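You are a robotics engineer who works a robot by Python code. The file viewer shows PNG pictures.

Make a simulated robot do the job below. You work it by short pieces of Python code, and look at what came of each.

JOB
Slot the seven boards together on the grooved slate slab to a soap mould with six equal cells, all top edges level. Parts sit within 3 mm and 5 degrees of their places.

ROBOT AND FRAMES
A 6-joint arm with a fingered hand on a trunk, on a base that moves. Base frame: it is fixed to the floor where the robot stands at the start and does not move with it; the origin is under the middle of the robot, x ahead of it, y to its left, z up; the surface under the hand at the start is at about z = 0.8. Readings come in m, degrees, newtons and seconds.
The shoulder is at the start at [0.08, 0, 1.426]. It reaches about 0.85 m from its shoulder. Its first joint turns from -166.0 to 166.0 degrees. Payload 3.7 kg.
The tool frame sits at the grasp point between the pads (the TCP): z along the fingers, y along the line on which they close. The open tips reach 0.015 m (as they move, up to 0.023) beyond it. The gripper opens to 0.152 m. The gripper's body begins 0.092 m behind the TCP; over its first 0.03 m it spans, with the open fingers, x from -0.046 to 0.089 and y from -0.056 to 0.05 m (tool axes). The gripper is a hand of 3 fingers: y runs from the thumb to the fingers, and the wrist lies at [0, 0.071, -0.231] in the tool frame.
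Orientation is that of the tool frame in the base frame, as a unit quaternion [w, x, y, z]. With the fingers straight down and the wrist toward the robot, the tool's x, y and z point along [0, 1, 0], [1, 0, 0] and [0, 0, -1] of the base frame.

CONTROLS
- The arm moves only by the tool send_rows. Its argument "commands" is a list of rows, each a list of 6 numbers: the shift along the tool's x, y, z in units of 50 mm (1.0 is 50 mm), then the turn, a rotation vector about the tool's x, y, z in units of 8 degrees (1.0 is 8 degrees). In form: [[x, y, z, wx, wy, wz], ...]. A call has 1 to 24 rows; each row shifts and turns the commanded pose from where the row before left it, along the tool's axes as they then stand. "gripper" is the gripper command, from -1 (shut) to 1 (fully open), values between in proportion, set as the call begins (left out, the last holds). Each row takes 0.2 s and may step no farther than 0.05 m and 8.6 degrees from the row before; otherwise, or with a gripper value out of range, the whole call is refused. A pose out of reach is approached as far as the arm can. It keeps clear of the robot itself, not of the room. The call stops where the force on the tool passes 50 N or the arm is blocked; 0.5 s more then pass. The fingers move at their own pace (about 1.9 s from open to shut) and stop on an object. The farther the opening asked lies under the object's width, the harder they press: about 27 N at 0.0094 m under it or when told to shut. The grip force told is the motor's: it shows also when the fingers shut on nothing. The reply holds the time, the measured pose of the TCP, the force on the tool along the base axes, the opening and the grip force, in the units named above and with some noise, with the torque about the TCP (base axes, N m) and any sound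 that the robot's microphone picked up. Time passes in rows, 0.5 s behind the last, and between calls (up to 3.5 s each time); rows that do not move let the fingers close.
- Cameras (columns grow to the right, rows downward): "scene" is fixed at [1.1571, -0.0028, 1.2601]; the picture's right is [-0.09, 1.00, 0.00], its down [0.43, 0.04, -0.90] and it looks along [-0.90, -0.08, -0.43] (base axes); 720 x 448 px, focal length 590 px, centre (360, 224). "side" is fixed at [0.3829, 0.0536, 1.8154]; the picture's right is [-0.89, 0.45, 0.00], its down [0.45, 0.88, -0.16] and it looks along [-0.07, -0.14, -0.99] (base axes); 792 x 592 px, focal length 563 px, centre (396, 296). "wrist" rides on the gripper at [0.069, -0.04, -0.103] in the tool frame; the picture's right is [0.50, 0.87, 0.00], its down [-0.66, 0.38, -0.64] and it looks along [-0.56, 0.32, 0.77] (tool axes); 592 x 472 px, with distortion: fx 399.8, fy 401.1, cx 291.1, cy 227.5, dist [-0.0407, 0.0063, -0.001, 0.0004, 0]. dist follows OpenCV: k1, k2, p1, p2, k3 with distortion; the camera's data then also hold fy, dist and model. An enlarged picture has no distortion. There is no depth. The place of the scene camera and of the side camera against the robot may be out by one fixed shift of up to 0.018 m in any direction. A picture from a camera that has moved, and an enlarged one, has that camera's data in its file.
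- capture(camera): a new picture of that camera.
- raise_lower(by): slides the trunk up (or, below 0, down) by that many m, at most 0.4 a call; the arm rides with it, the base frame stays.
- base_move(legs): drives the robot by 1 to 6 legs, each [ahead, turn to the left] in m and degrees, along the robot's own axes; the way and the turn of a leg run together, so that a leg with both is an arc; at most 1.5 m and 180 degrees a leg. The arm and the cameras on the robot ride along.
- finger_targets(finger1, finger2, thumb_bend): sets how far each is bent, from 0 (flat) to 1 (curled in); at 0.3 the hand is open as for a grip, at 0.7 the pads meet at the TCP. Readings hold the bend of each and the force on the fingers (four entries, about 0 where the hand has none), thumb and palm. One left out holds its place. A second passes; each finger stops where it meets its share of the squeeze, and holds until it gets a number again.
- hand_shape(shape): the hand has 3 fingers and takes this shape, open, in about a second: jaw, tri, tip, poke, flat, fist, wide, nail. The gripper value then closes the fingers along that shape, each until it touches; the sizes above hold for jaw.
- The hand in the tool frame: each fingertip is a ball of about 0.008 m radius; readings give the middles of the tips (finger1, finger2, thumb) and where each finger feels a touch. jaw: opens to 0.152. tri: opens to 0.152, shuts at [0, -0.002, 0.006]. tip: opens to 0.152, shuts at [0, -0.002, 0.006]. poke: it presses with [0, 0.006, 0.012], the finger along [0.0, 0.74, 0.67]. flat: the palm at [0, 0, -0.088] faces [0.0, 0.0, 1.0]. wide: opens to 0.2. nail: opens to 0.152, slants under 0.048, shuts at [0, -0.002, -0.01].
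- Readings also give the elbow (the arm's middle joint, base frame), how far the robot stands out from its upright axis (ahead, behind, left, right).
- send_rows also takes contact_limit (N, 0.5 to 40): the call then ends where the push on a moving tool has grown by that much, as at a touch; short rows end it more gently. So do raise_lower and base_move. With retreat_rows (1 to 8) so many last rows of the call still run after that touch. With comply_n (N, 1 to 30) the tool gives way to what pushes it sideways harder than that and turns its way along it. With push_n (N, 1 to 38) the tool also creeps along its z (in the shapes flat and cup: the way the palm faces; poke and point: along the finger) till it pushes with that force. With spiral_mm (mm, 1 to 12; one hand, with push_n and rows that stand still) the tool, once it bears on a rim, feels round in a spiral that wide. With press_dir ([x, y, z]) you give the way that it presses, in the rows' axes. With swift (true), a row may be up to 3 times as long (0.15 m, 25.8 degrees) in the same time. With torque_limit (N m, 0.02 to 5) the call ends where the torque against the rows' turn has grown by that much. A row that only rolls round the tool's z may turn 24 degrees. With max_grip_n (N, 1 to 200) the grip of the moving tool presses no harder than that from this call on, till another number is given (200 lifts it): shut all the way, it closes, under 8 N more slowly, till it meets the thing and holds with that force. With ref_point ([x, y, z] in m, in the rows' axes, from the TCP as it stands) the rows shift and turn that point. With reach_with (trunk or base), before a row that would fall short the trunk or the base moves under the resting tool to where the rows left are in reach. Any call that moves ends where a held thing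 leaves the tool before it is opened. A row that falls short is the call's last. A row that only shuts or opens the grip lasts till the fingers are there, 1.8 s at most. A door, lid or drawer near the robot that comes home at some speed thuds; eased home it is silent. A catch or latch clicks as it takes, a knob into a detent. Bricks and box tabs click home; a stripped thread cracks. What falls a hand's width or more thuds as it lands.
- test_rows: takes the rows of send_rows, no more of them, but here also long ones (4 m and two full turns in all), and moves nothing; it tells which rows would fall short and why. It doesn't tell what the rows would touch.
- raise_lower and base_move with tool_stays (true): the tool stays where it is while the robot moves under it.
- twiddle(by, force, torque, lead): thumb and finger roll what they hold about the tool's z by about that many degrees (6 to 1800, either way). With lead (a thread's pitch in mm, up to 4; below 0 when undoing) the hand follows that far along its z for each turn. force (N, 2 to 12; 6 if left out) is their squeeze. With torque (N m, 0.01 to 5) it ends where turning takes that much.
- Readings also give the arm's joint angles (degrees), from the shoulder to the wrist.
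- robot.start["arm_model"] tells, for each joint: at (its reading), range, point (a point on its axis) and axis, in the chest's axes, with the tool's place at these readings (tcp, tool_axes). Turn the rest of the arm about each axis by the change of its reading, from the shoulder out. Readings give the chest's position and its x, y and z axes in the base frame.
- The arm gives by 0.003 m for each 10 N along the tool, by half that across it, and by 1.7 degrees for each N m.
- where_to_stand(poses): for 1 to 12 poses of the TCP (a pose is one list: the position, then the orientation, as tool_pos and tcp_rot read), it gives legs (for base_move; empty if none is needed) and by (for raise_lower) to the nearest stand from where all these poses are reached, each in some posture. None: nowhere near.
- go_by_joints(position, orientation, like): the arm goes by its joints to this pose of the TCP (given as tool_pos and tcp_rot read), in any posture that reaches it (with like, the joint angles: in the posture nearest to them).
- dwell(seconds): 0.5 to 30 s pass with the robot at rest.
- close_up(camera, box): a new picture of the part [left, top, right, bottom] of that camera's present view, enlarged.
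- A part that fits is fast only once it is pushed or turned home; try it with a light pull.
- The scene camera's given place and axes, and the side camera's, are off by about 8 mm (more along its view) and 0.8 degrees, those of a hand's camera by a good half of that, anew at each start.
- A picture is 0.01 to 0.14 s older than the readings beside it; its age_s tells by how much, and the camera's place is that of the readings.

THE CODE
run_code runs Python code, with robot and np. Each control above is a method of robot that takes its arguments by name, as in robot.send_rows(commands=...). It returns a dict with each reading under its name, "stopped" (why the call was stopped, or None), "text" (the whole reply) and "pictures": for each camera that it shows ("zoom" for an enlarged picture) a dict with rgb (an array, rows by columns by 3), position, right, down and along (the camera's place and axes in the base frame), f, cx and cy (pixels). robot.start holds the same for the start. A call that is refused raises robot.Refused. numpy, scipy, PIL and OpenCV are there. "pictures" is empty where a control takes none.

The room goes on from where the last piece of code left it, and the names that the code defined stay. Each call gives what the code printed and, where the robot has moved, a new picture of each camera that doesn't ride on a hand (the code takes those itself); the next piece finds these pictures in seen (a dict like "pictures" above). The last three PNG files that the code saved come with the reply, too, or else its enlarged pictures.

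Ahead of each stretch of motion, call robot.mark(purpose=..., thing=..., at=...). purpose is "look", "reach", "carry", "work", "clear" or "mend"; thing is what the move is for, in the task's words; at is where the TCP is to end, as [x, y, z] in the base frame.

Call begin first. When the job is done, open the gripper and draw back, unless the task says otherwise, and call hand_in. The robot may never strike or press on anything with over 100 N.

Request:
begin()

```text
The code runs in /workdir/runs/start0.
time: 0.0
tool_pos: [0.4761, -0.3675, 1.0846]
tcp_rot: [-0.001, 0.708, 0.707, -0.001]
wrist_force: [0.9, -0.2, -0.1]
ft_torque: [0.04, 0.0, 0.04]
opening: 0.1518
gripper_force: 0.1
shape: jaw
bend: [0.3, 0.3, 0.3]
finger forces: [0.1, 0.1, 0.2, 0.0, 0.0, 0.0]
fingertips: [[0.073, 0.0422, 0.0057], [-0.0729, 0.0423, 0.006], [0.0, -0.0839, 0.0061]]
joint angles: [38.2, 78.4, 0.0, 2.3, -25.4, -112.2, -41.2]
elbow: [0.3473, -0.2116, 1.3923]
trunk travel left (down, up): [-0.787, 0.053]
robot x, y, heading: [0.0042, 0.0015, -0.1]
stands out: [0.609, 0.268, 0.304, 0.452]
chest position: [0.0006, 0.0, 1.4257]
chest axes: [[1.0, 0.0, 0.0], [0.0, 1.0, 0.0001], [0.0, -0.0001, 1.0]]
at 0 s; pictures: scene, side
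```

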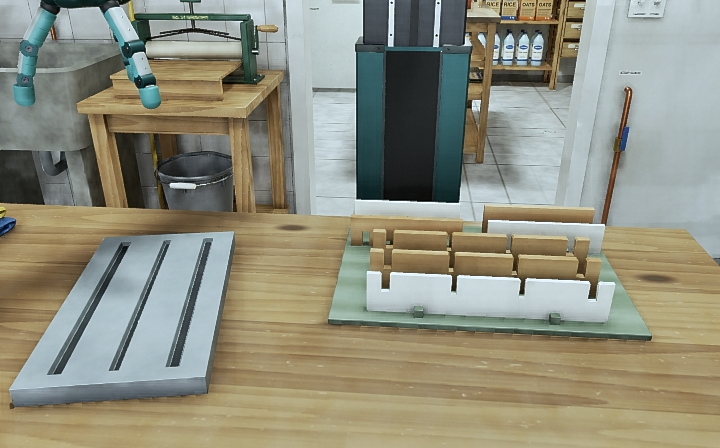

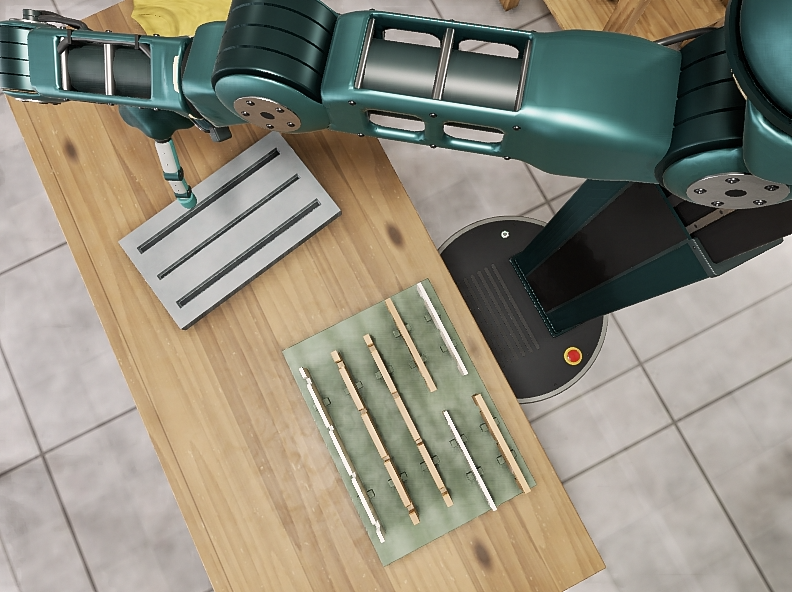

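```python
import numpy as np, cv2
from PIL import Image
print({k:v for k,v in robot.start.items() if k not in('pictures',)})
for c,p in robot.start['pictures'].items():
    print(c,{k:v for k,v in p.items() if k!='rgb'})
a=robot.close_up(camera='scene',box=[320,180,660,350])
print(a['pictures'].keys(), a['pictures']['zoom']['rgb'].shape, {k:v for k,v in a['pictures']['zoom'].items() if k!='rgb'})
b=robot.close_up(camera='scene',box=[0,215,280,415])
c=robot.close_up(camera='side',box=[270,265,550,575])
```

```text
{'stopped': None, 'text': 'time: 0.0\ntool_pos: [0.4761, -0.3675, 1.0846]\ntcp_rot: [-0.001, 0.708, 0.707, -0.001]\nwrist_force: [0.9, -0.2, -0.1]\nft_torque: [0.04, 0.0, 0.04]\nopening: 0.1518\ngripper_force: 0.1\nshape: jaw\nbend: [0.3, 0.3, 0.3]\nfinger forces: [0.1, 0.1, 0.2, 0.0, 0.0, 0.0]\nfingertips: [[0.073, 0.0422, 0.0057], [-0.0729, 0.0423, 0.006], [0.0, -0.0839, 0.0061]]\njoint angles: [38.2, 78.4, 0.0, 2.3, -25.4, -112.2, -41.2]\nelbow: [0.3473, -0.2116, 1.3923]\ntrunk travel left (down, up): [-0.787, 0.053]\nrobot x, y, heading: [0.0042, 0.0015, -0.1]\nstands out: [0.609, 0.268, 0.304, 0.452]\nchest position: [0.0006, 0.0, 1.4257]\nchest axes: [[1.0, 0.0, 0.0], [0.0, 1.0, 0.0001], [0.0, -0.0001, 1.0]]', 'time': 0.0, 'tool_pos': [0.4761, -0.3675, 1.0846], 'tcp_rot': [-0.001, 0.708, 0.707, -0.001], 'wrist_force': [0.9, -0.2, -0.1], 'ft_torque': [0.04, 0.0, 0.04], 'opening': 0.1518, 'gripper_force': 0.1, 'shape': 'jaw', 'bend': [0.3, 0.3, 0.3], 'finger forces': [0.1, 0.1, 0.2, 0.0, 0.0, 0.0], 'fingertips': [[0.073, 0.0422, 0.0057], [-0.0729, 0.0423, 0.006], [0.0, -0.0839, 0.0061]], 'joint angles': [38.2, 78.4, 0.0, 2.3, -25.4, -112.2, -41.2], 'elbow': [0.3473, -0.2116, 1.3923], 'trunk travel left (down, up)': [-0.787, 0.053], 'robot x, y, heading': [0.0042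, 0.0015, -0.1], 'stands out': [0.609, 0.268, 0.304, 0.452], 'chest position': [0.0006, 0.0, 1.4257], 'chest axes': [[1.0, 0.0, 0.0], [0.0, 1.0, 0.0001], [0.0, -0.0001, 1.0]], 'arm_model': {'at': [38.2, 78.41, 0.0, 2.29, -25.41, -112.18, -41.21], 'range': [[-164.0, 164.0], [-66.0, 124.0], [0.0, 0.0], [2.0, 147.0], [-164.0, 164.0], [-115.0, 55.0], [-172.0, 172.0]], 'point': [[0.0799, 0.0002, 0.0983], [0.0799, 0.0002, 0.0001], [0.1588, -0.0618, -0.0205], [0.3482, -0.2109, -0.0342], [0.4087, -0.2585, -0.0823], [0.5467, -0.3672, -0.111], [0.5016, -0.367, -0.1645]], 'axis': [[0.0, -0.0001, -1.0], [-0.6184, -0.7858, 0.0001], [0.0, 0.0, 0.0], [-0.6184, -0.7858, 0.0001], [0.7755, -0.6103, -0.1616], [-0.5041, -0.7527, 0.4235], [-0.6447, 0.0017, -0.7644]], 'slides': [False, False, False, False, False, False, False], 'tcp': [0.4754, -0.3667, -0.3414], 'tool_axes': [[0.0007, 1.0, 0.0016], [1.0, -0.0007, -0.0025], [-0.0025, 0.0016, -1.0]]}}
scene {'position': array([ 1.1571, -0.0028,  1.2601]), 'right': array([-0.0889,  0.996 ,  0.    ]), 'down': array([ 0.4332,  0.0386, -0.9005]), 'along': array([-0.8969, -0.08  , -0.4349]), 'f': 589.9, 'cx': 360.0, 'cy': 224.0, 'age_s': 0.034}
wrist {'position': array([ 0.4355, -0.297 ,  1.187 ]), 'right': array([ 0.8667,  0.4988, -0.0019]), 'down': array([ 0.3836, -0.6639,  0.642 ]), 'along': array([ 0.319 , -0.5571, -0.7667]), 'f': 399.8, 'cx': 291.1, 'cy': 227.5, 'fy': 401.1, 'dist': array([-0.0407,  0.0063, -0.001 ,  0.0004,  0.    ]), 'model': 'radial', 'age_s': 0.028}
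side {'position': array([0.3829, 0.0536, 1.8154]), 'right': array([-0.892,  0.452,  0.   ]), 'down': array([ 0.4461,  0.8803, -0.1613]), 'along': array([-0.0729, -0.1439, -0.9869]), 'f': 563.1, 'cx': 396.0, 'cy': 296.0, 'age_s': 0.021}
dict_keys(['zoom']) (448, 720, 3) {'position': array([ 1.1571, -0.0028,  1.2601]), 'right': array([-0.0889,  0.996 ,  0.    ]), 'down': array([ 0.4332,  0.0386, -0.9005]), 'along': array([-0.8969, -0.08  , -0.4349]), 'f': 1249.2, 'cx': 84.7, 'cy': 137.2, 'age_s': 0.034}
at 0 s; pictures: 002_zoom.png, 003_zoom.png, 004_zoom.png
```

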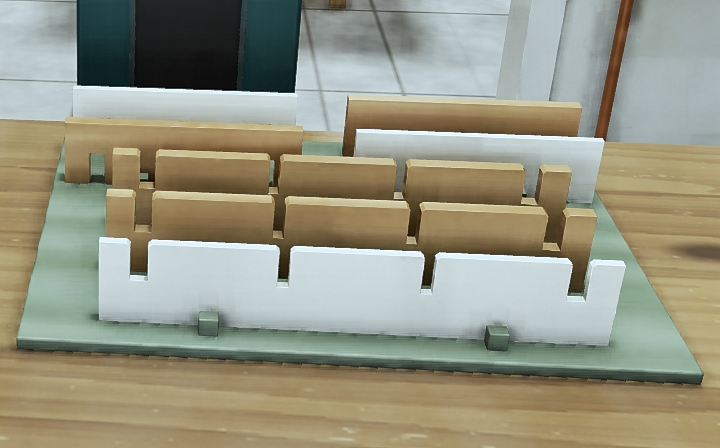

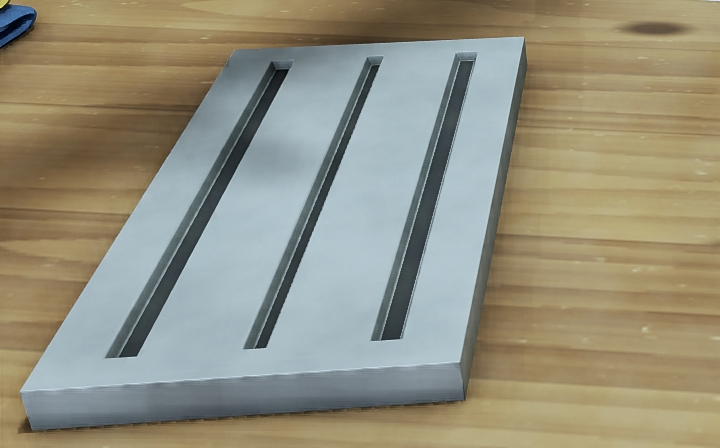

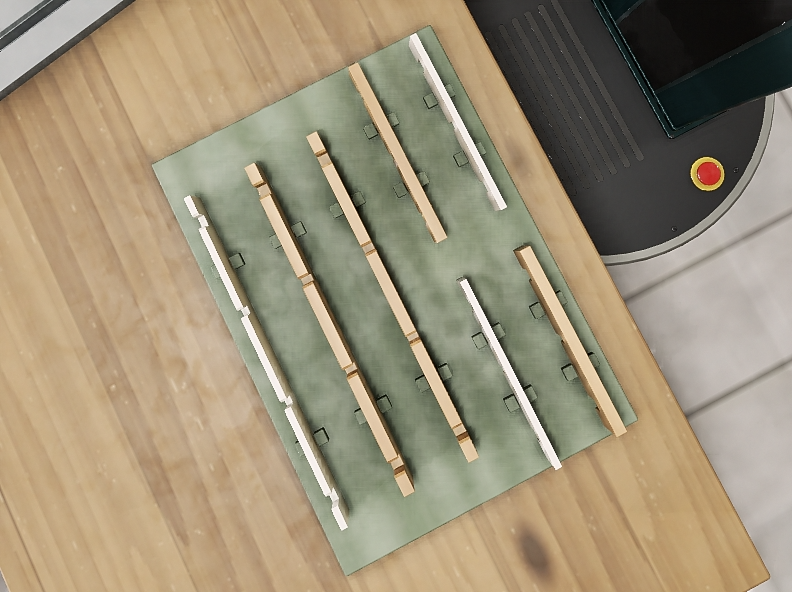

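```python
import os
Z={}
def zoom(cam,box,name):
    r=robot.close_up(camera=cam,box=box); p=r['pictures']['zoom']; Z[name]=p
    Image.fromarray(p['rgb']).save(name+'.png'); return p
zoom('scene',[335,190,475,277],'s1');zoom('scene',[470,195,630,295],'s2');zoom('scene',[350,240,490,327],'s3')
print(os.getcwd(), os.listdir('.'))
```

```text
/workdir/runs/start0 ['s3.png', 'now.json', '.link', '.new', '.mark', '.shown', 's2.png', 's1.png', 'printed.txt', 'pics']
at 0 s; pictures: s1.png, s2.png, s3.png
```

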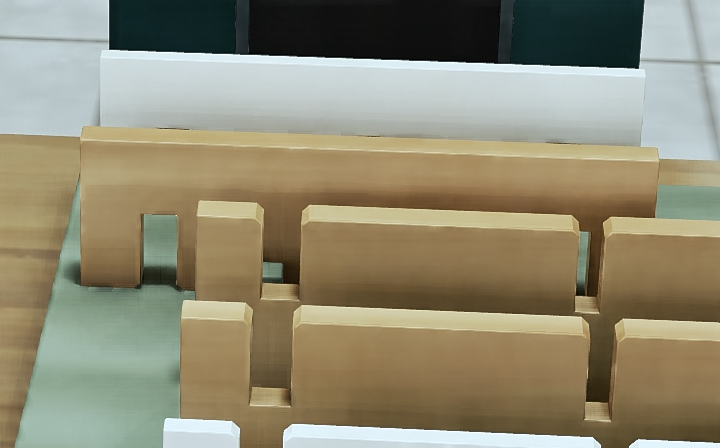

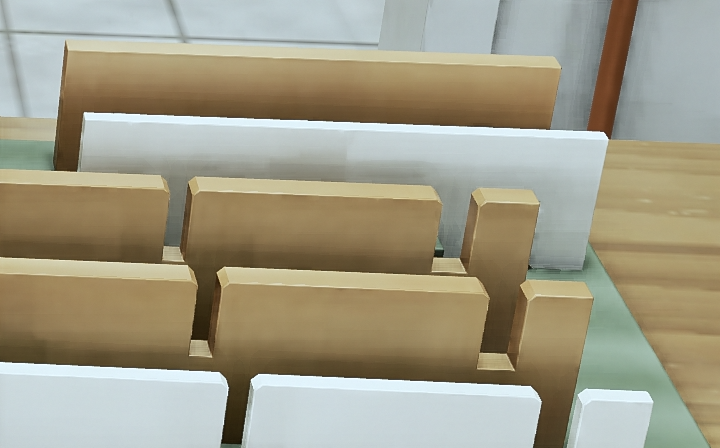

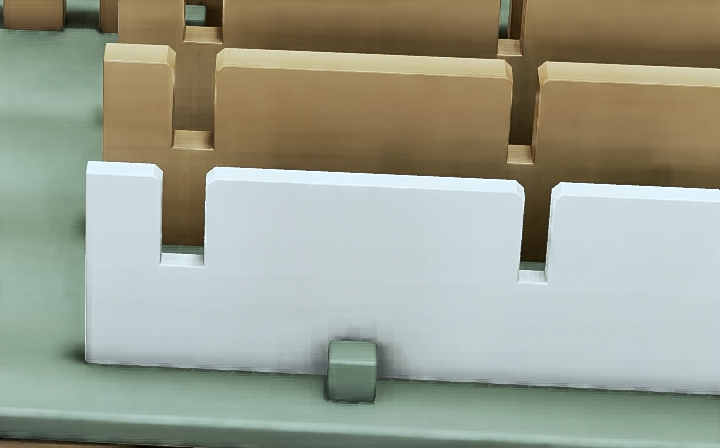

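```python
zoom('side',[110,120,390,330],'t1');zoom('side',[360,270,530,397],'t2')
w=robot.capture(camera='wrist')['pictures']['wrist']; Z['w0']=w; Image.fromarray(w['rgb']).save('w0.png')
```

```text
at 0 s; pictures: t1.png, t2.png, w0.png
```

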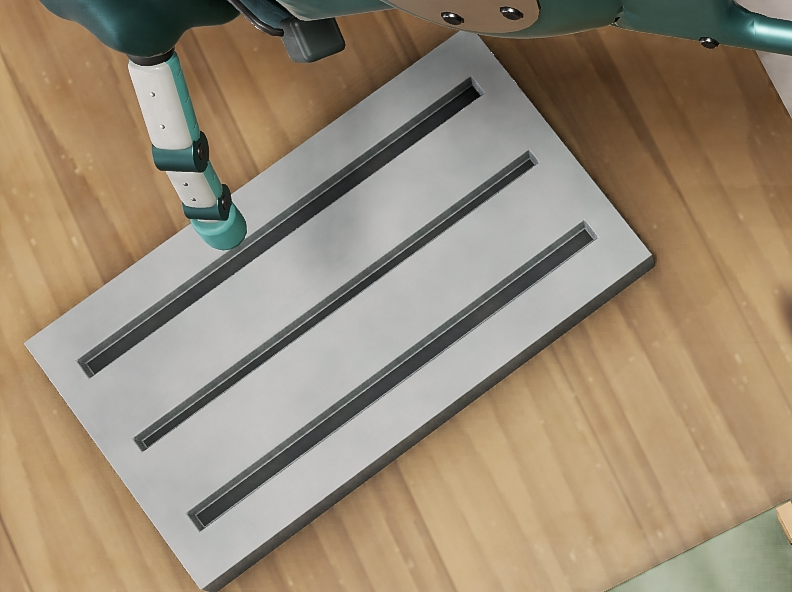

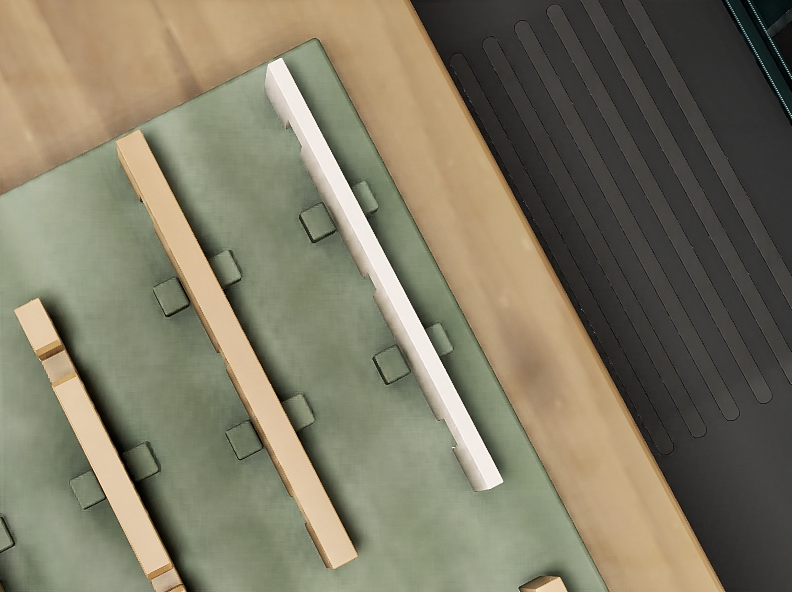

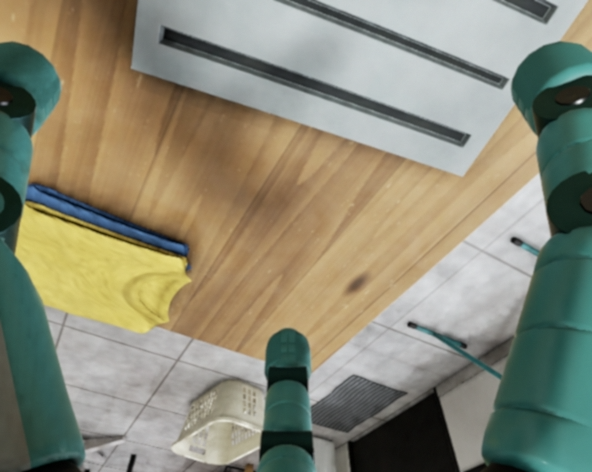

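```python
src='''
import numpy as np, cv2
from PIL import Image, ImageDraw
from scipy.spatial.transform import Rotation as Rot
from scipy.optimize import least_squares
def camR(p):
    R=np.array([p['right'],p['down'],p['along']],float).T
    U,S,Vt=np.linalg.svd(R); return U@Vt
def q2R(q): return Rot.from_quat([q[1],q[2],q[3],q[0]]).as_matrix()
def R2q(R):
    q=Rot.from_matrix(R).as_quat(); return [float(q[3]),float(q[0]),float(q[1]),float(q[2])]
'''
exec(src)
def mosaic(cam,box,s=6):
    W,H=(720,448) if cam=='scene' else (792,592)
    base=robot.start['pictures'][cam]
    tw,th=W/s,H/s
    l,t,r,b=box
    out=np.zeros((int((b-t)*s),int((r-l)*s),3),np.uint8)
    y=t
    stepx=int(tw)-4; stepy=int(th)-4
    while y<b:
        x=l
        while x<r:
            x0=min(max(x-2,0),W-tw); y0=min(max(y-2,0),H-th)
            p=robot.close_up(camera=cam,box=[x0,y0,x0+tw,y0+th])['pictures']['zoom']
            k=p['f']/base['f']
            # mosaic px (continuous) u -> base px l+u/s -> zoom px (base-cx)*k+p.cx
            u0,u1=int((x-l)*s),int((min(x+stepx,r)-l)*s); v0,v1=int((y-t)*s),int((min(y+stepy,b)-t)*s)
            U,V=np.meshgrid(np.arange(u0,u1)+.5,np.arange(v0,v1)+.5)
            mx=((l+U/s-base['cx'])*k+p['cx']-.5).astype(np.float32); my=((t+V/s-base['cy'])*k+p['cy']-.5).astype(np.float32)
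            out[v0:v1,u0:u1]=cv2.remap(p['rgb'],mx,my,cv2.INTER_LINEAR,borderMode=cv2.BORDER_REPLICATE)
            x+=stepx
        y+=stepy
    return dict(rgb=out,cam=cam,position=base['position'],right=base['right'],down=base['down'],along=base['along'],f=base['f']*s,cx=(base['cx']-l)*s,cy=(base['cy']-t)*s,box=box,s=s)
import time
t0=time.time()
p=robot.close_up(camera='scene',box=[0,220,120,220+448/6])['pictures']['zoom']; print(p['f'],p['cx'],p['cy'],time.time()-t0)
M_sc_slab=mosaic('scene',[0,220,250,420]); print(time.time()-t0)
M_sc_rack=mosaic('scene',[320,190,660,350])
M_si_slab=mosaic('side',[110,120,350,340])
M_si_rack=mosaic('side',[275,270,545,575]); print(time.time()-t0)
for n in ['M_sc_slab','M_sc_rack','M_si_slab']:
    Image.fromarray(globals()[n]['rgb']).save(n+'.png')
```

```text
3537.7 2159.0 24.0 0.8424954414367676
5.80875039100647
24.135157585144043
at 0 s; pictures: M_sc_slab.png, M_si_slab.png
```

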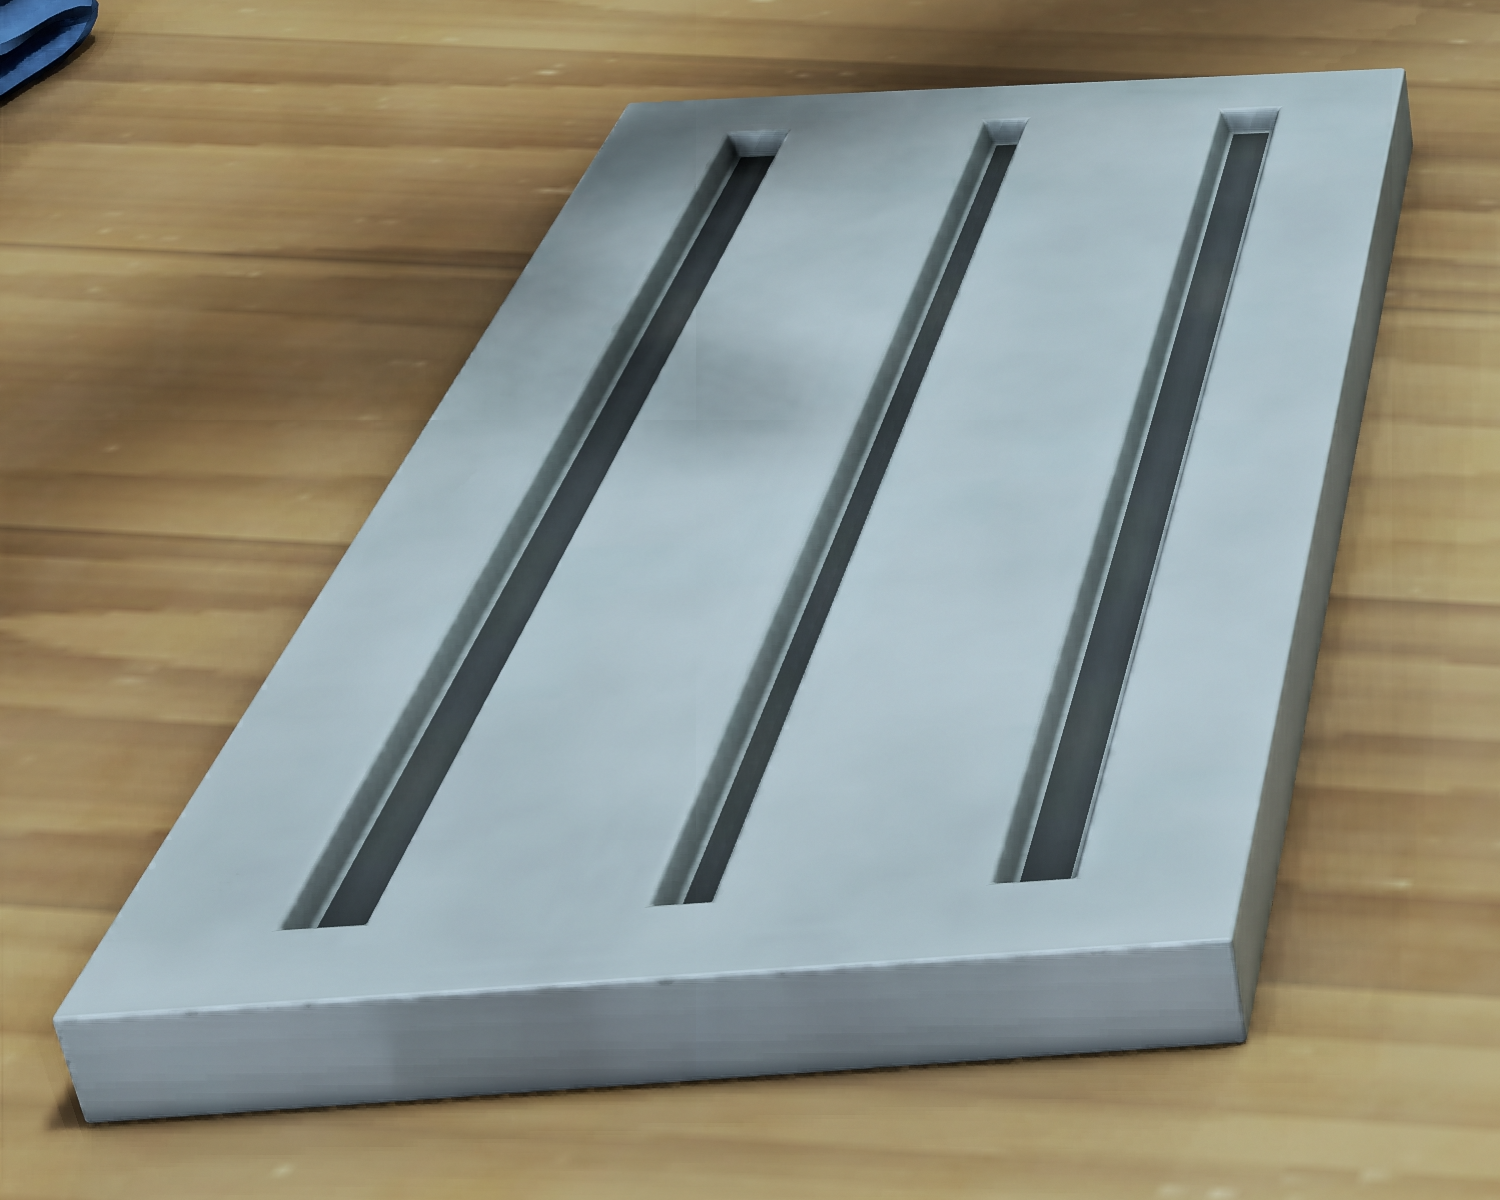

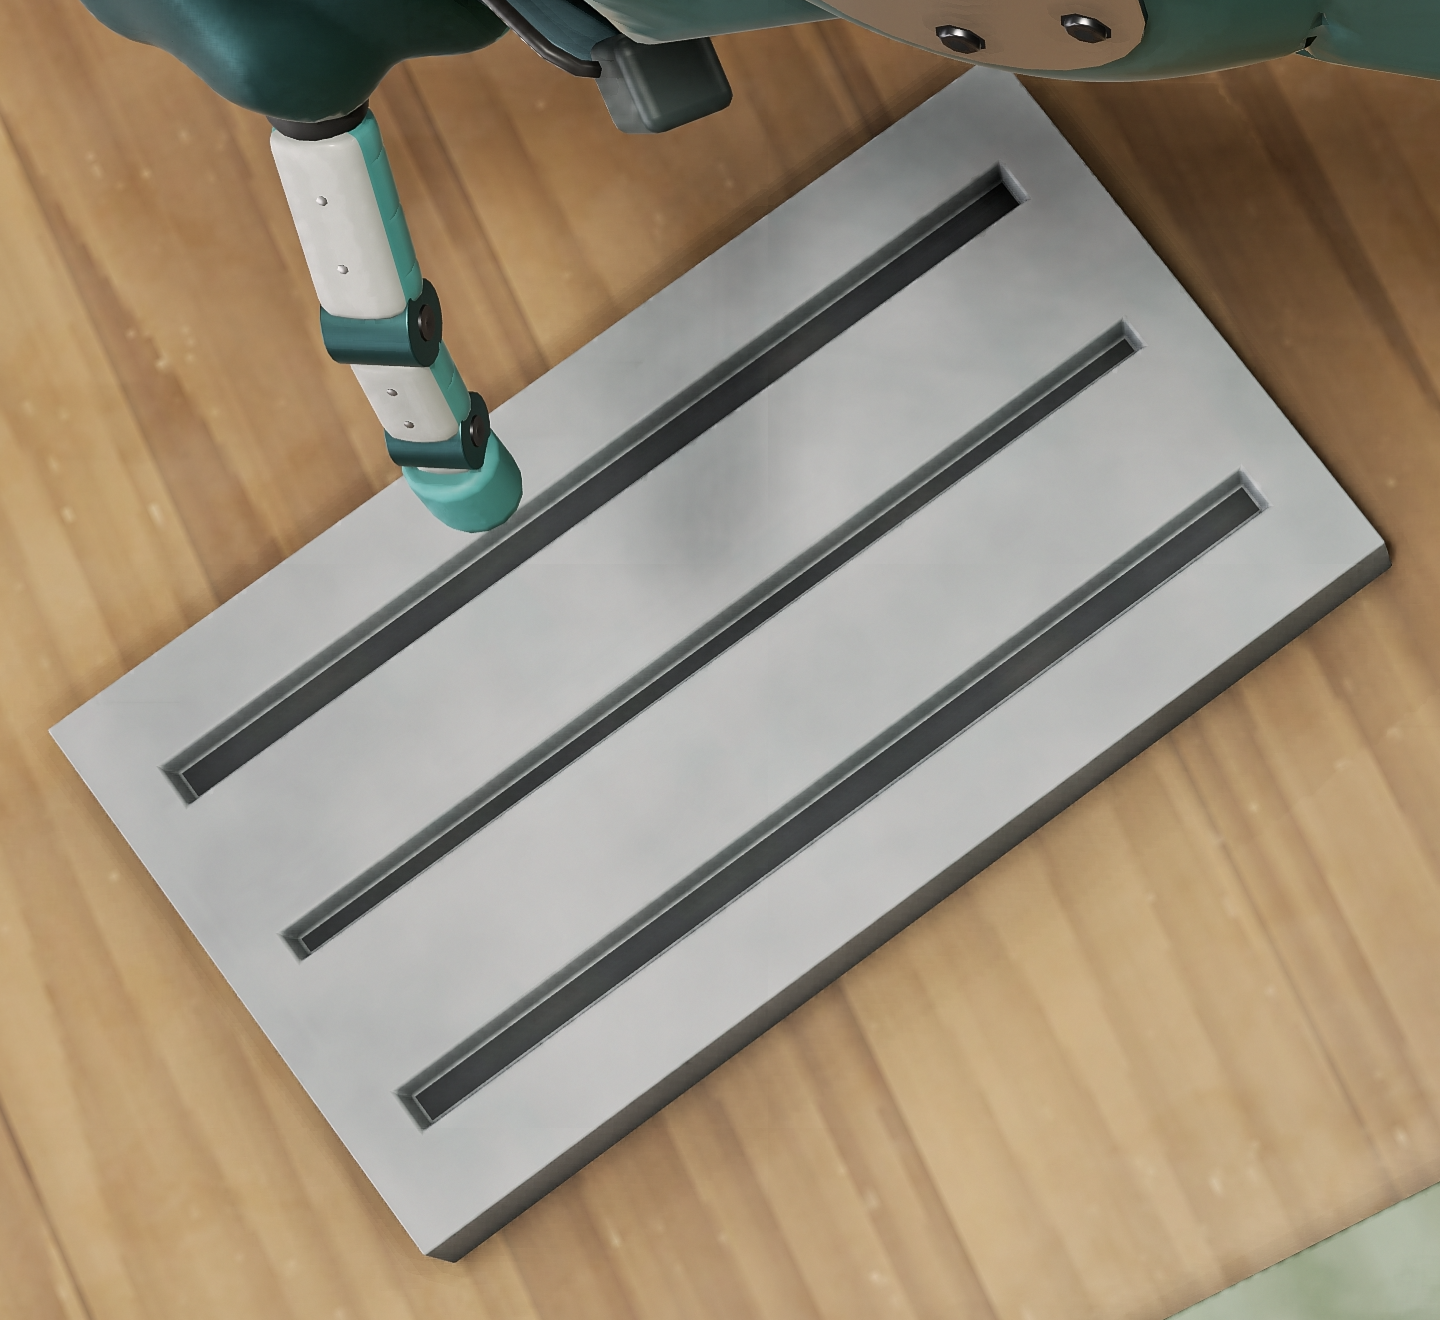

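View /workdir/runs/start0/M_sc_rack.png

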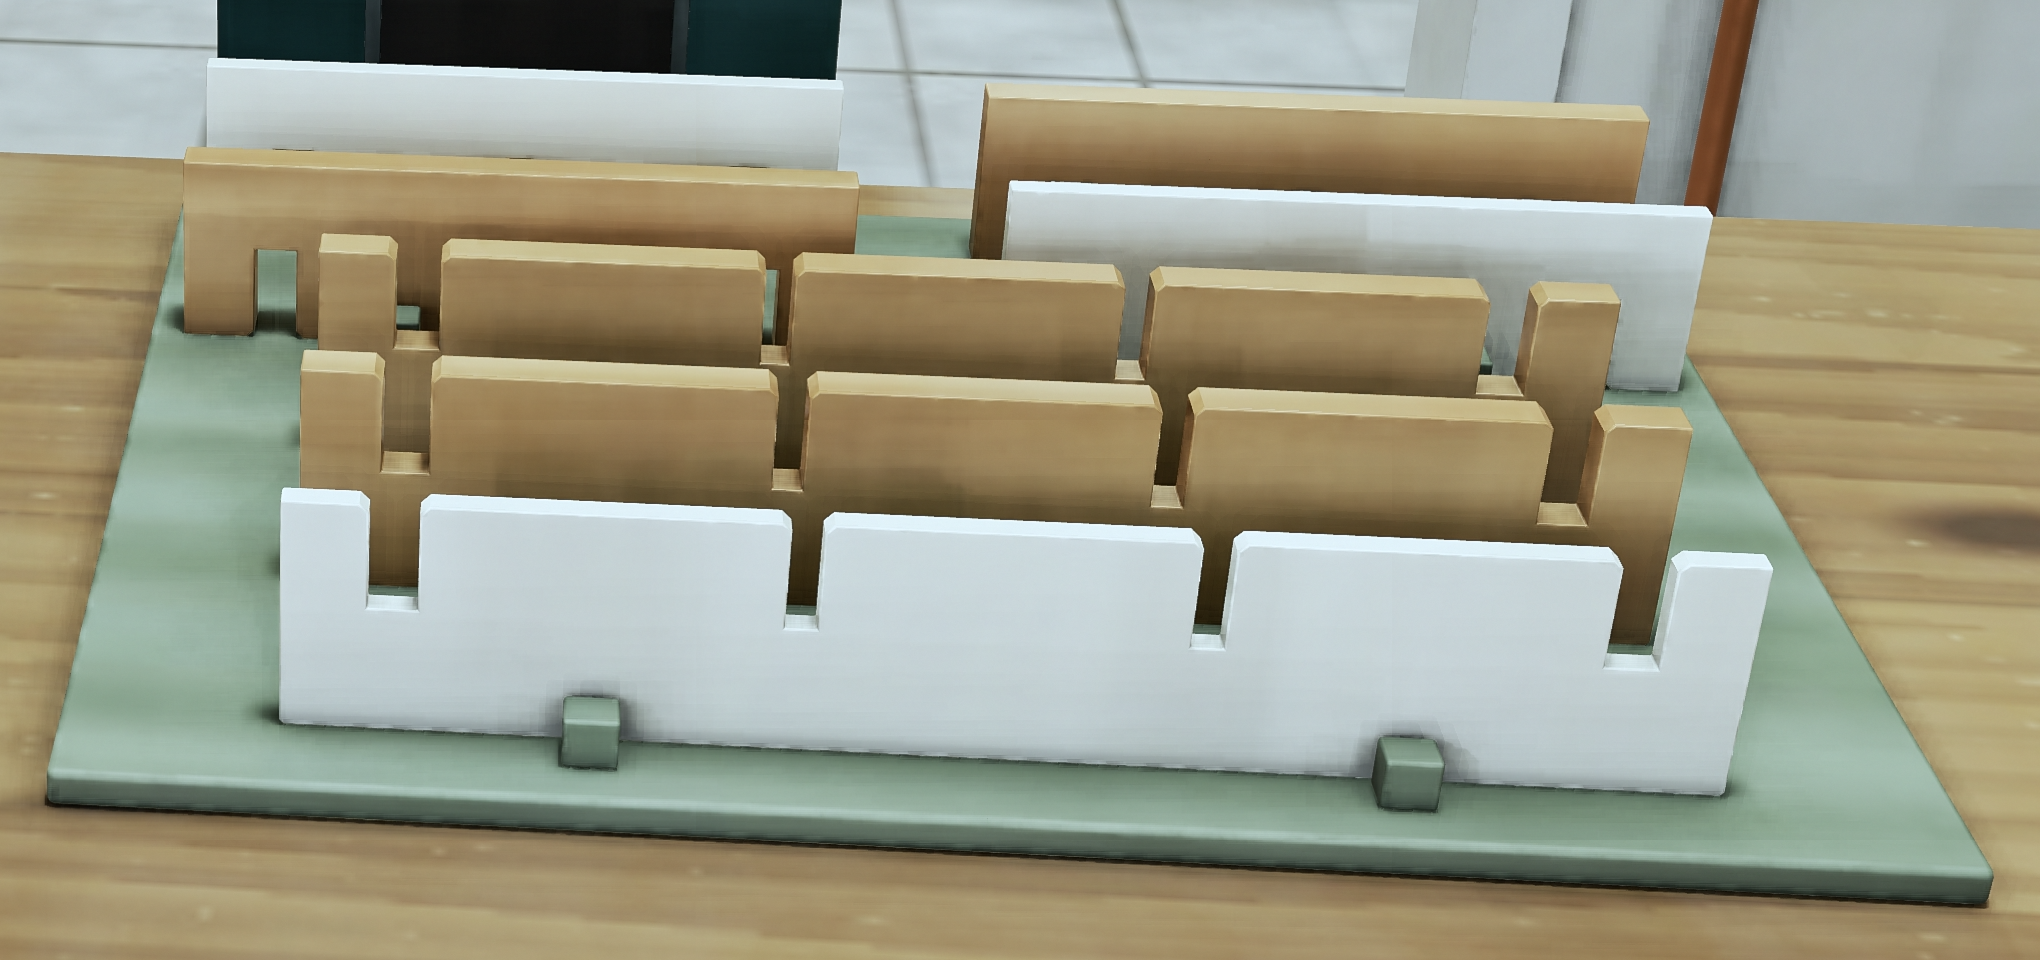

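```python
Image.fromarray(M_si_rack['rgb']).save('M_si_rack.png')
p=zoom('wrist',[100,0,592,392],'w0z'); print({k:v for k,v in p.items() if k!='rgb'})
M_sc_hand=mosaic('scene',[0,0,180,120]); Image.fromarray(M_sc_hand['rgb']).save('M_sc_hand.png')
```

```text
{'position': array([ 0.4355, -0.297 ,  1.187 ]), 'right': array([ 0.8667,  0.4988, -0.0019]), 'down': array([ 0.3836, -0.6639,  0.642 ]), 'along': array([ 0.319 , -0.5571, -0.7667]), 'f': 468.1, 'cx': 228.4, 'cy': 275.8, 'age_s': 0.028}
at 0 s; pictures: M_si_rack.png, w0z.png, M_sc_hand.png
```

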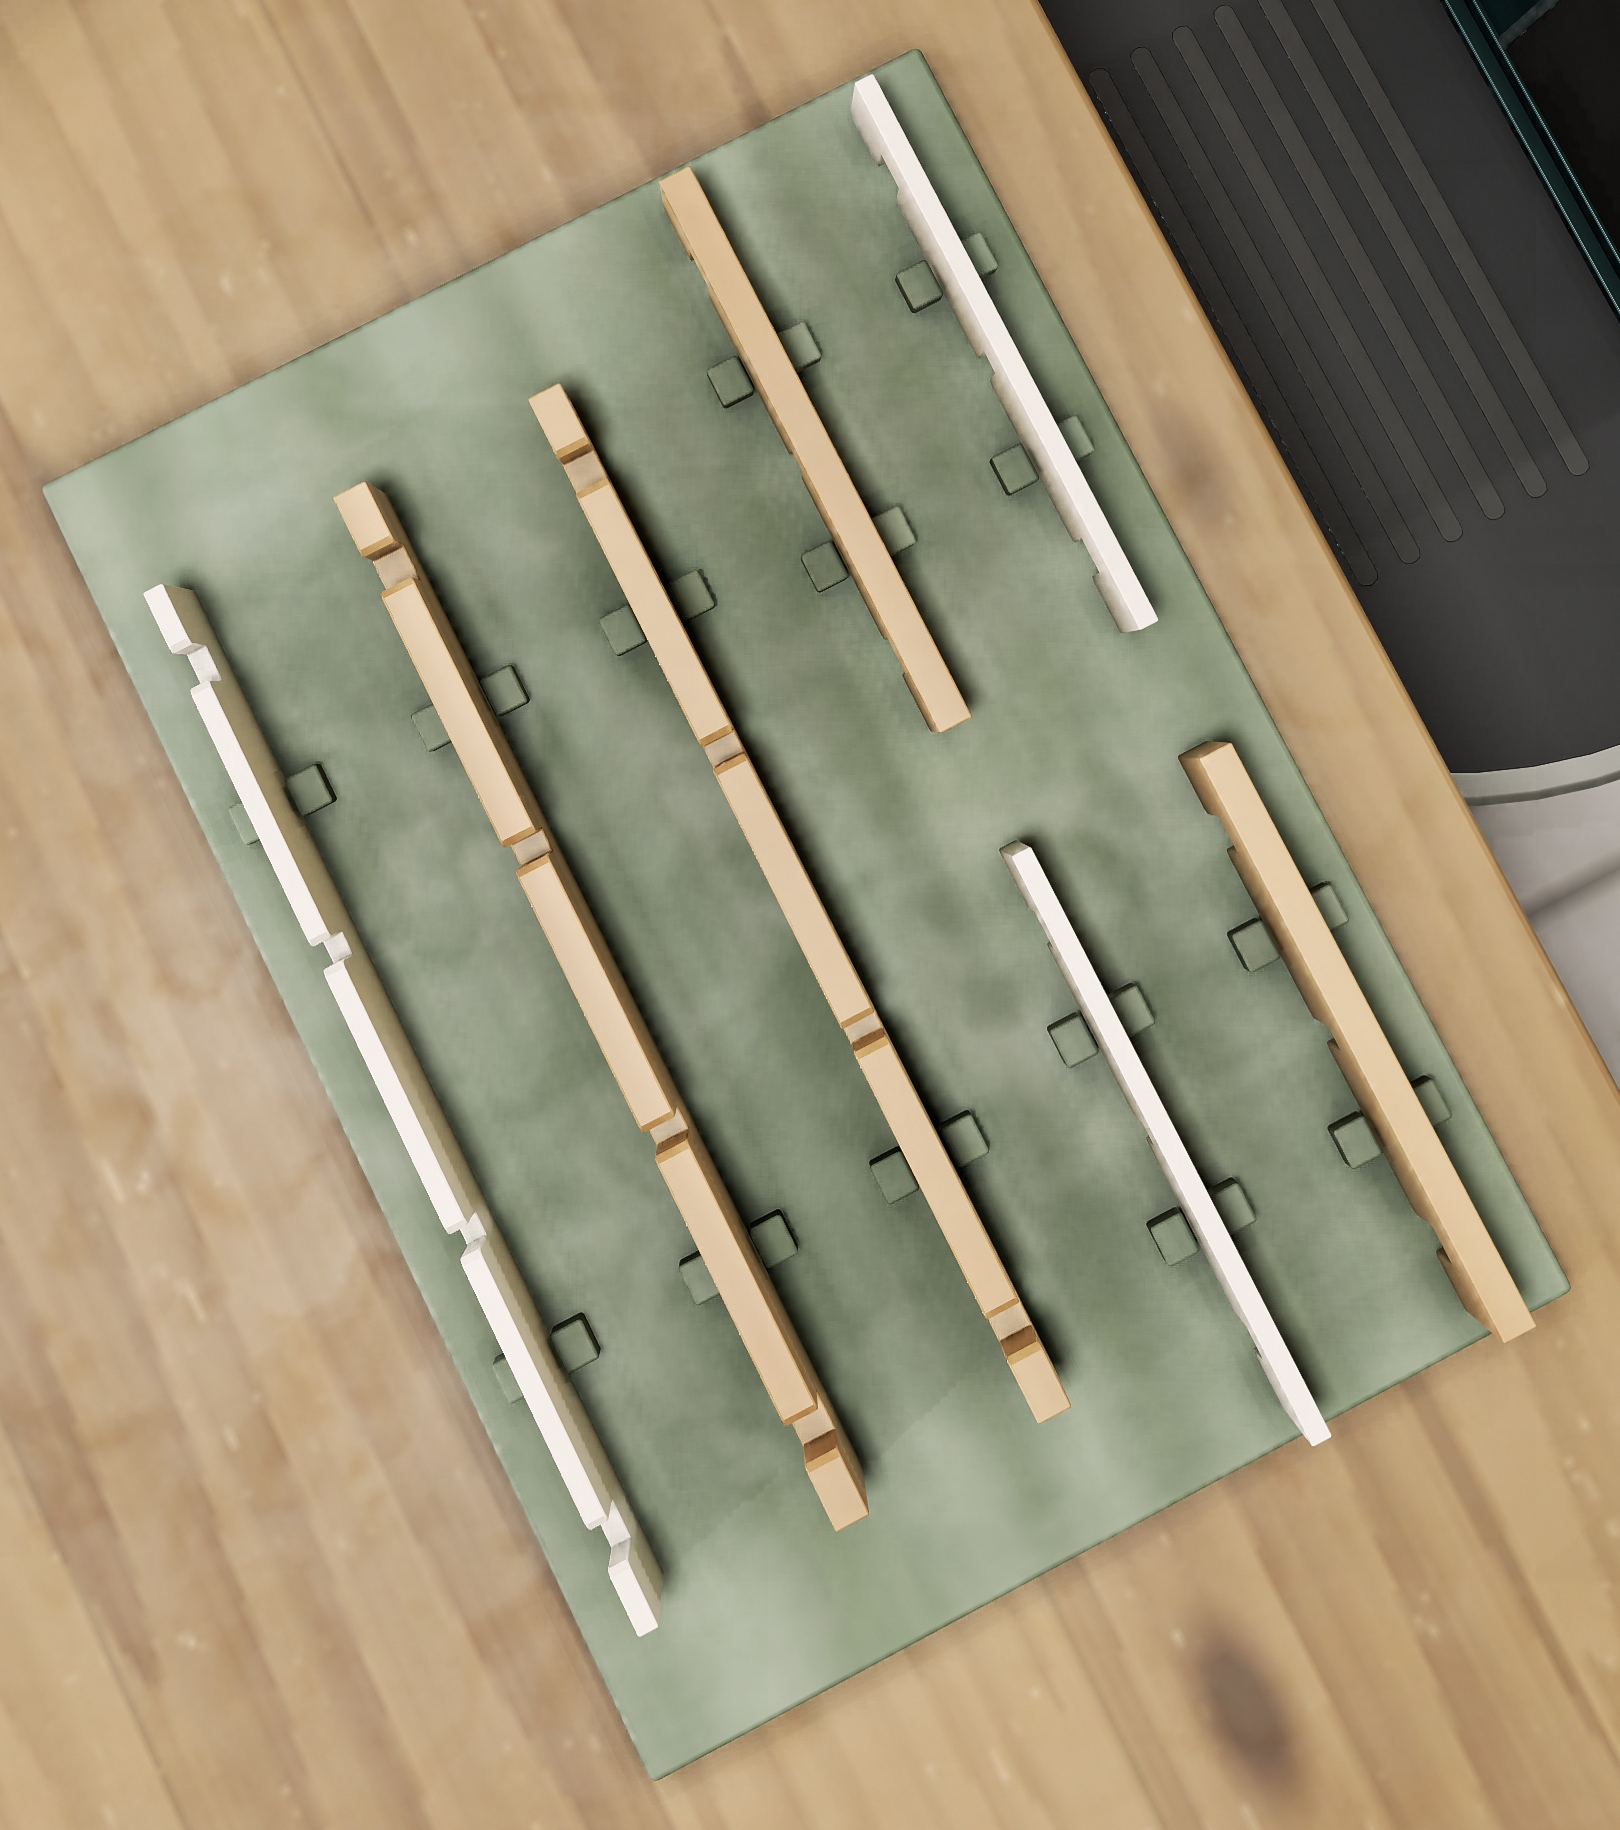

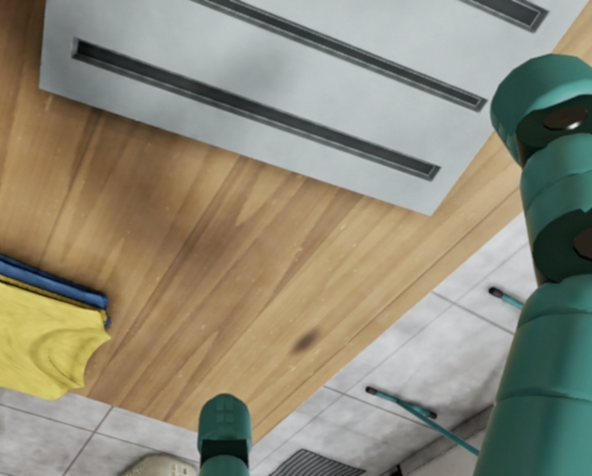

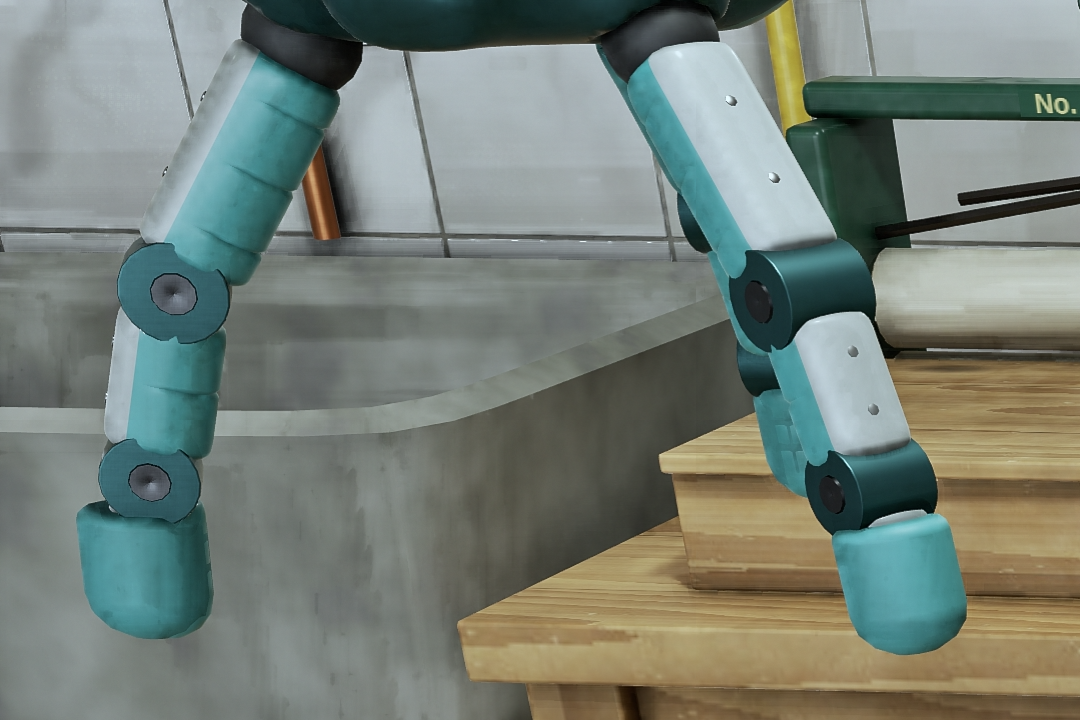

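```python
class Par:
    def __init__(s): s.v={}; s.prior={}
    def add(s,n,val,sig=None,mean=None):
        s.v[n]=np.atleast_1d(np.array(val,float)); 
        if sig is not None: s.prior[n]=(np.atleast_1d(np.array(val if mean is None else mean,float)),np.array(sig,float))
P=Par()
for c in ['scene','side']:
    P.add(c+'_t',[0,0,0],[.005,.005,.008]); P.add(c+'_r',[0,0,0],np.radians(.55))
P.add('shift',[0,0,0],.008)
P.add('wrist_t',[0,0,0],[.003,.003,.004]); P.add('wrist_r',[0,0,0],np.radians(.3))
P.add('zt',.8,.05)
P.add('slab',[.58,-.28,0],[1,1,1]); P.add('slabd',[.33,.2,.02],.1)
P.add('gr',[.29,.06,.016,.012],.1) # rim length, pitch, rim width wide, narrow
P.add('zr',.008,.02)
P.add('Ld',[.28,.055],.1); P.add('Cd',[.16,.05],.1); P.add('th',[.01,.006],.01)
B0=dict(LW=(.59,.12),LA=(.53,.12),LB=(.47,.12),CA1=(.41,.03),CW1=(.35,.03),CW2=(.41,.21),CA2=(.35,.21))
for b,xy in B0.items(): P.add(b,[xy[0],xy[1],np.pi/2],[1,1,1])
def cam_pose(v,p):
    c=p['cam']; R=camR(p); t=np.array(p['position'],float)
    t2=t+R@v[c+'_t']; R2=R@Rot.from_rotvec(v[c+'_r']).as_matrix()
    if c!='wrist': t2=t2+v['shift']
    if 'dp' in p and p['dp'] in v:
        d=v[p['dp']]; Rd=Rot.from_rotvec(d[3:]).as_matrix(); t2=p['tcp']+d[:3]+Rd@(t2-p['tcp']); R2=Rd@R2
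    return R2,t2
def proj(v,p,X):
    R,t=cam_pose(v,p); Y=(np.atleast_2d(X)-t)@R
    x=Y[:,0]/Y[:,2]; y=Y[:,1]/Y[:,2]
    if 'dist' in p:
        k1,k2,p1,p2,k3=p['dist']; r2=x*x+y*y; f=1+k1*r2+k2*r2*r2+k3*r2**3
        x,y=x*f+2*p1*x*y+p2*(r2+2*x*x), y*f+p1*(r2+2*y*y)+2*p2*x*y
    return np.c_[p['f']*x+p['cx'],p.get('fy',p['f'])*y+p['cy']]
def ray(v,p,uv):
    R,t=cam_pose(v,p)
    if 'dist' in p:
        K=np.array([[p['f'],0,p['cx']],[0,p['fy'],p['cy']],[0,0,1]]); x,y=cv2.undistortPoints(np.array([[uv]],float),K,np.array(p['dist']))[0,0]
    else: x,y=(uv[0]-p['cx'])/p['f'],(uv[1]-p['cy'])/p['f']
    d=R@np.array([x,y,1]); return t,d/np.linalg.norm(d)
def onz(v,p,uv,z):
    t,d=ray(v,p,uv); return t+d*(z-t[2])/d[2]
def Rz(a): return np.array([[np.cos(a),-np.sin(a),0],[np.sin(a),np.cos(a),0],[0,0,1]])
def slabW(v,l): # l: slab frame, z from the slab's top
    s=v['slab']; return np.array([s[0],s[1],v['zt'][0]+v['slabd'][2]])+np.array(l,float)@Rz(s[2]).T
def slabc(sx,sy,top=1): return lambda v: slabW(v,[sx*v['slabd'][0]/2,sy*v['slabd'][1]/2,0 if top else -v['slabd'][2]])
def grc(g,sx,sy): return lambda v: slabW(v,[sx*v['gr'][0]/2,g*v['gr'][1]+sy*v['gr'][3 if g==0 else 2]/2,0])
def bdim(v,b): 
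    d=v['Ld'] if b[0]=='L' else v['Cd']; return d[0],v['th'][1 if b[1]=='W' else 0],d[1]
def rackc(b,sx,sy,top=1): # sx world x sign, sy world y sign
    def f(v):
        L,t,H=bdim(v,b); q=v[b]
        return np.array([q[0],q[1],v['zt'][0]+v['zr'][0]])+Rz(q[2])@np.array([sy*L/2,-sx*t/2,H*top])
    return f
Z['w0z']['cam']='wrist'
OBS=[]
def ob(p,f,uv,s): OBS.append((p,f,np.array(uv,float),s))
p=M_sc_slab
for f,uv in [(slabc(-1,-1),(630,103)),(slabc(-1,1),(1404,68)),(slabc(1,-1),(54,1019)),(slabc(1,1),(1232,940)),(slabc(1,-1,0),(86,1122)),(slabc(1,1,0),(1246,1042)),(slabc(-1,1,0),(1413,148))]: ob(p,f,uv,2.5)
for g,pts in zip([-1,0,1],[[(726,132),(790,129),(277,930),(367,924)],[(983,122),(1029,119),(648,907),(713,902)],[(1219,111),(1281,108),(991,883),(1079,877)]]):
    for (sx,sy),uv in zip([(-1,-1),(-1,1),(1,-1),(1,1)],pts): ob(p,grc(g,sx,sy),uv,2)
p=M_si_slab
for f,uv in [(slabc(1,-1),(49,731)),(slabc(1,1),(424,1254)),(slabc(-1,1),(1385,541)),(slabc(1,1,0),(455,1262)),(slabc(-1,1,0),(1392,565))]: ob(p,f,uv,2.5)
for g,pts in zip([-1,0,1],[[(158,768),(187,808),(1000,161),(1030,199)],[(279,936),(300,964),(1123,318),(1145,346)],[(393,1093),(422,1133),(1241,466),(1271,505)]]):
    for (sx,sy),uv in zip([(1,-1),(1,1),(-1,-1),(-1,1)],pts): ob(p,grc(g,sx,sy),uv,2)
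p=Z['w0z']
for f,uv in [(slabc(-1,-1),(39,88)),(slabc(1,-1),(431,215)),(grc(-1,-1,-1),(71,59)),(grc(-1,-1,1),(75,36)),(grc(-1,1,-1),(432,182)),(grc(-1,1,1),(442,166)),(grc(0,1,-1),(479,112)),(grc(0,1,1),(488,100)),(grc(1,1,-1),(534,33)),(grc(1,1,1),(550,11))]: ob(p,f,uv,1.)
sc=dict(LW=[(282,502),(283,488),(1772,569),(1766,555)],LA=[(301,369),(303,351),(1692,429),(1683,409)],LB=[(319,250),(321,235),(1620,303),(1612,285)],CA1=[(184,162),(187,148),(858,186),(857,172)],CW1=[(207,67),(209,59),(843,89),(842,81)],CW2=[(1010,191),(1010,181),(1712,217),(1708,207)],CA2=[(988,98),(986,84),(1649,121),(1643,107)])
si=dict(LW=[(144,593),(162,584),(639,1637),(657,1628)],LA=[(334,497),(364,483),(837,1531),(868,1515)],LB=[(529,399),(559,384),(1039,1423),(1070,1407)],CA1=[(660,182),(689,167),(940,731),(970,716)],CW1=[(856,83),(873,75),(1140,629),(1158,620)],CW2=[(1013,855),(1031,846),(1313,1446),(1331,1437)],CA2=[(1201,757),(1231,742),(1505,1342),(1535,1326)])
for p,D in [(M_sc_rack,sc),(M_si_rack,si)]:
    for b,pts in D.items():
        for (sx,sy),uv in zip([(1,-1),(-1,-1),(1,1),(-1,1)],pts): ob(p,rackc(b,sx,sy),uv,2)
for f,uv in [(rackc('LW',1,-1,0),(280,722)),(rackc('LW',1,1,0),(1724,795)),(rackc('CA1',1,-1,0),(184,332)),(rackc('CW2',1,1,0),(1678,391))]: ob(M_sc_rack,f,uv,2)
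EXTRA=[]
def solve(names=None,obs=None,extra=None,verbose=True,loss='soft_l1'):
    names=list(P.v) if names is None else names
    obs=OBS if obs is None else obs; extra=EXTRA if extra is None else extra
    idx=np.cumsum([0]+[len(P.v[n]) for n in names])
    def unp(x):
        v=dict(P.v)
        for i,n in enumerate(names): v[n]=x[idx[i]:idx[i+1]]
        return v
    def res(x):
        v=unp(x); r=[((proj(v,p,f(v))[0]-uv)/s) for p,f,uv,s in obs]
        r+=[np.atleast_1d(e(v)) for e in extra]
        r+=[(v[n]-P.prior[n][0])/P.prior[n][1] for n in names if n in P.prior]
        return np.concatenate(r)
    x0=np.concatenate([P.v[n] for n in names])
    s=least_squares(res,x0,x_scale=.01,loss=loss,f_scale=2,max_nfev=60)
    P.v.update({k:np.array(x) for k,x in unp(s.x).items()}); sd=np.sqrt(np.diag(np.linalg.pinv(s.jac.T@s.jac)))
    if verbose:
        print('rms',np.sqrt(np.mean(s.fun**2)),'max',np.abs(s.fun).max())
        for i,n in enumerate(names): print(n,np.round(P.v[n],4),np.round(sd[idx[i]:idx[i+1]],4))
    return s
np.set_printoptions(suppress=True,linewidth=160,precision=4)
s=solve()
```

```text
rms 0.3521632447221357 max 1.8043781203174818
scene_t [-0.0001  0.0035  0.0021] [0.0037 0.0049 0.0058]
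scene_r [0.0017 0.0013 0.0007] [0.001  0.0036 0.0018]
side_t [ 0.001  -0.      0.0023] [0.0042 0.0039 0.006 ]
side_r [ 0.001  -0.0066  0.0032] [0.0026 0.0023 0.0039]
shift [-0.0006  0.0006 -0.0144] [0.0051 0.0049 0.0056]
wrist_t [ 0.      0.0011 -0.002 ] [0.0029 0.0029 0.0039]
wrist_r [ 0.0005  0.0015 -0.    ] [0.0045 0.0048 0.0039]
zt [0.7987] [0.0051]
slab [ 0.5228 -0.3416  0.1913] [0.0035 0.0037 0.0039]
slabd [0.3501 0.1994 0.0235] [0.0031 0.0018 0.0004]
gr [0.3102 0.0621 0.0156 0.0112] [0.0027 0.0006 0.0003 0.0003]
zr [0.0093] [0.0006]
Ld [0.3039 0.0553] [0.0026 0.0006]
Cd [0.1718 0.0492] [0.0015 0.0005]
th [0.009  0.0054] [0.0003 0.0003]
LW [0.5128 0.102  1.5685] [0.0039 0.0047 0.0042]
LA [0.4527 0.1021 1.5688] [0.0039 0.0047 0.0042]
LB [0.3926 0.1021 1.5685] [0.0039 0.0047 0.0043]
CA1 [ 0.3322 -0.0029  1.5695] [0.0039 0.0043 0.0049]
CW1 [ 0.2721 -0.0028  1.5683] [0.0041 0.0043 0.005 ]
CW2 [0.3325 0.2073 1.5664] [0.0042 0.0054 0.0048]
CA2 [0.2724 0.2074 1.5667] [0.0044 0.0055 0.0049]
at 0 s; pictures: none, as the robot has not moved
```

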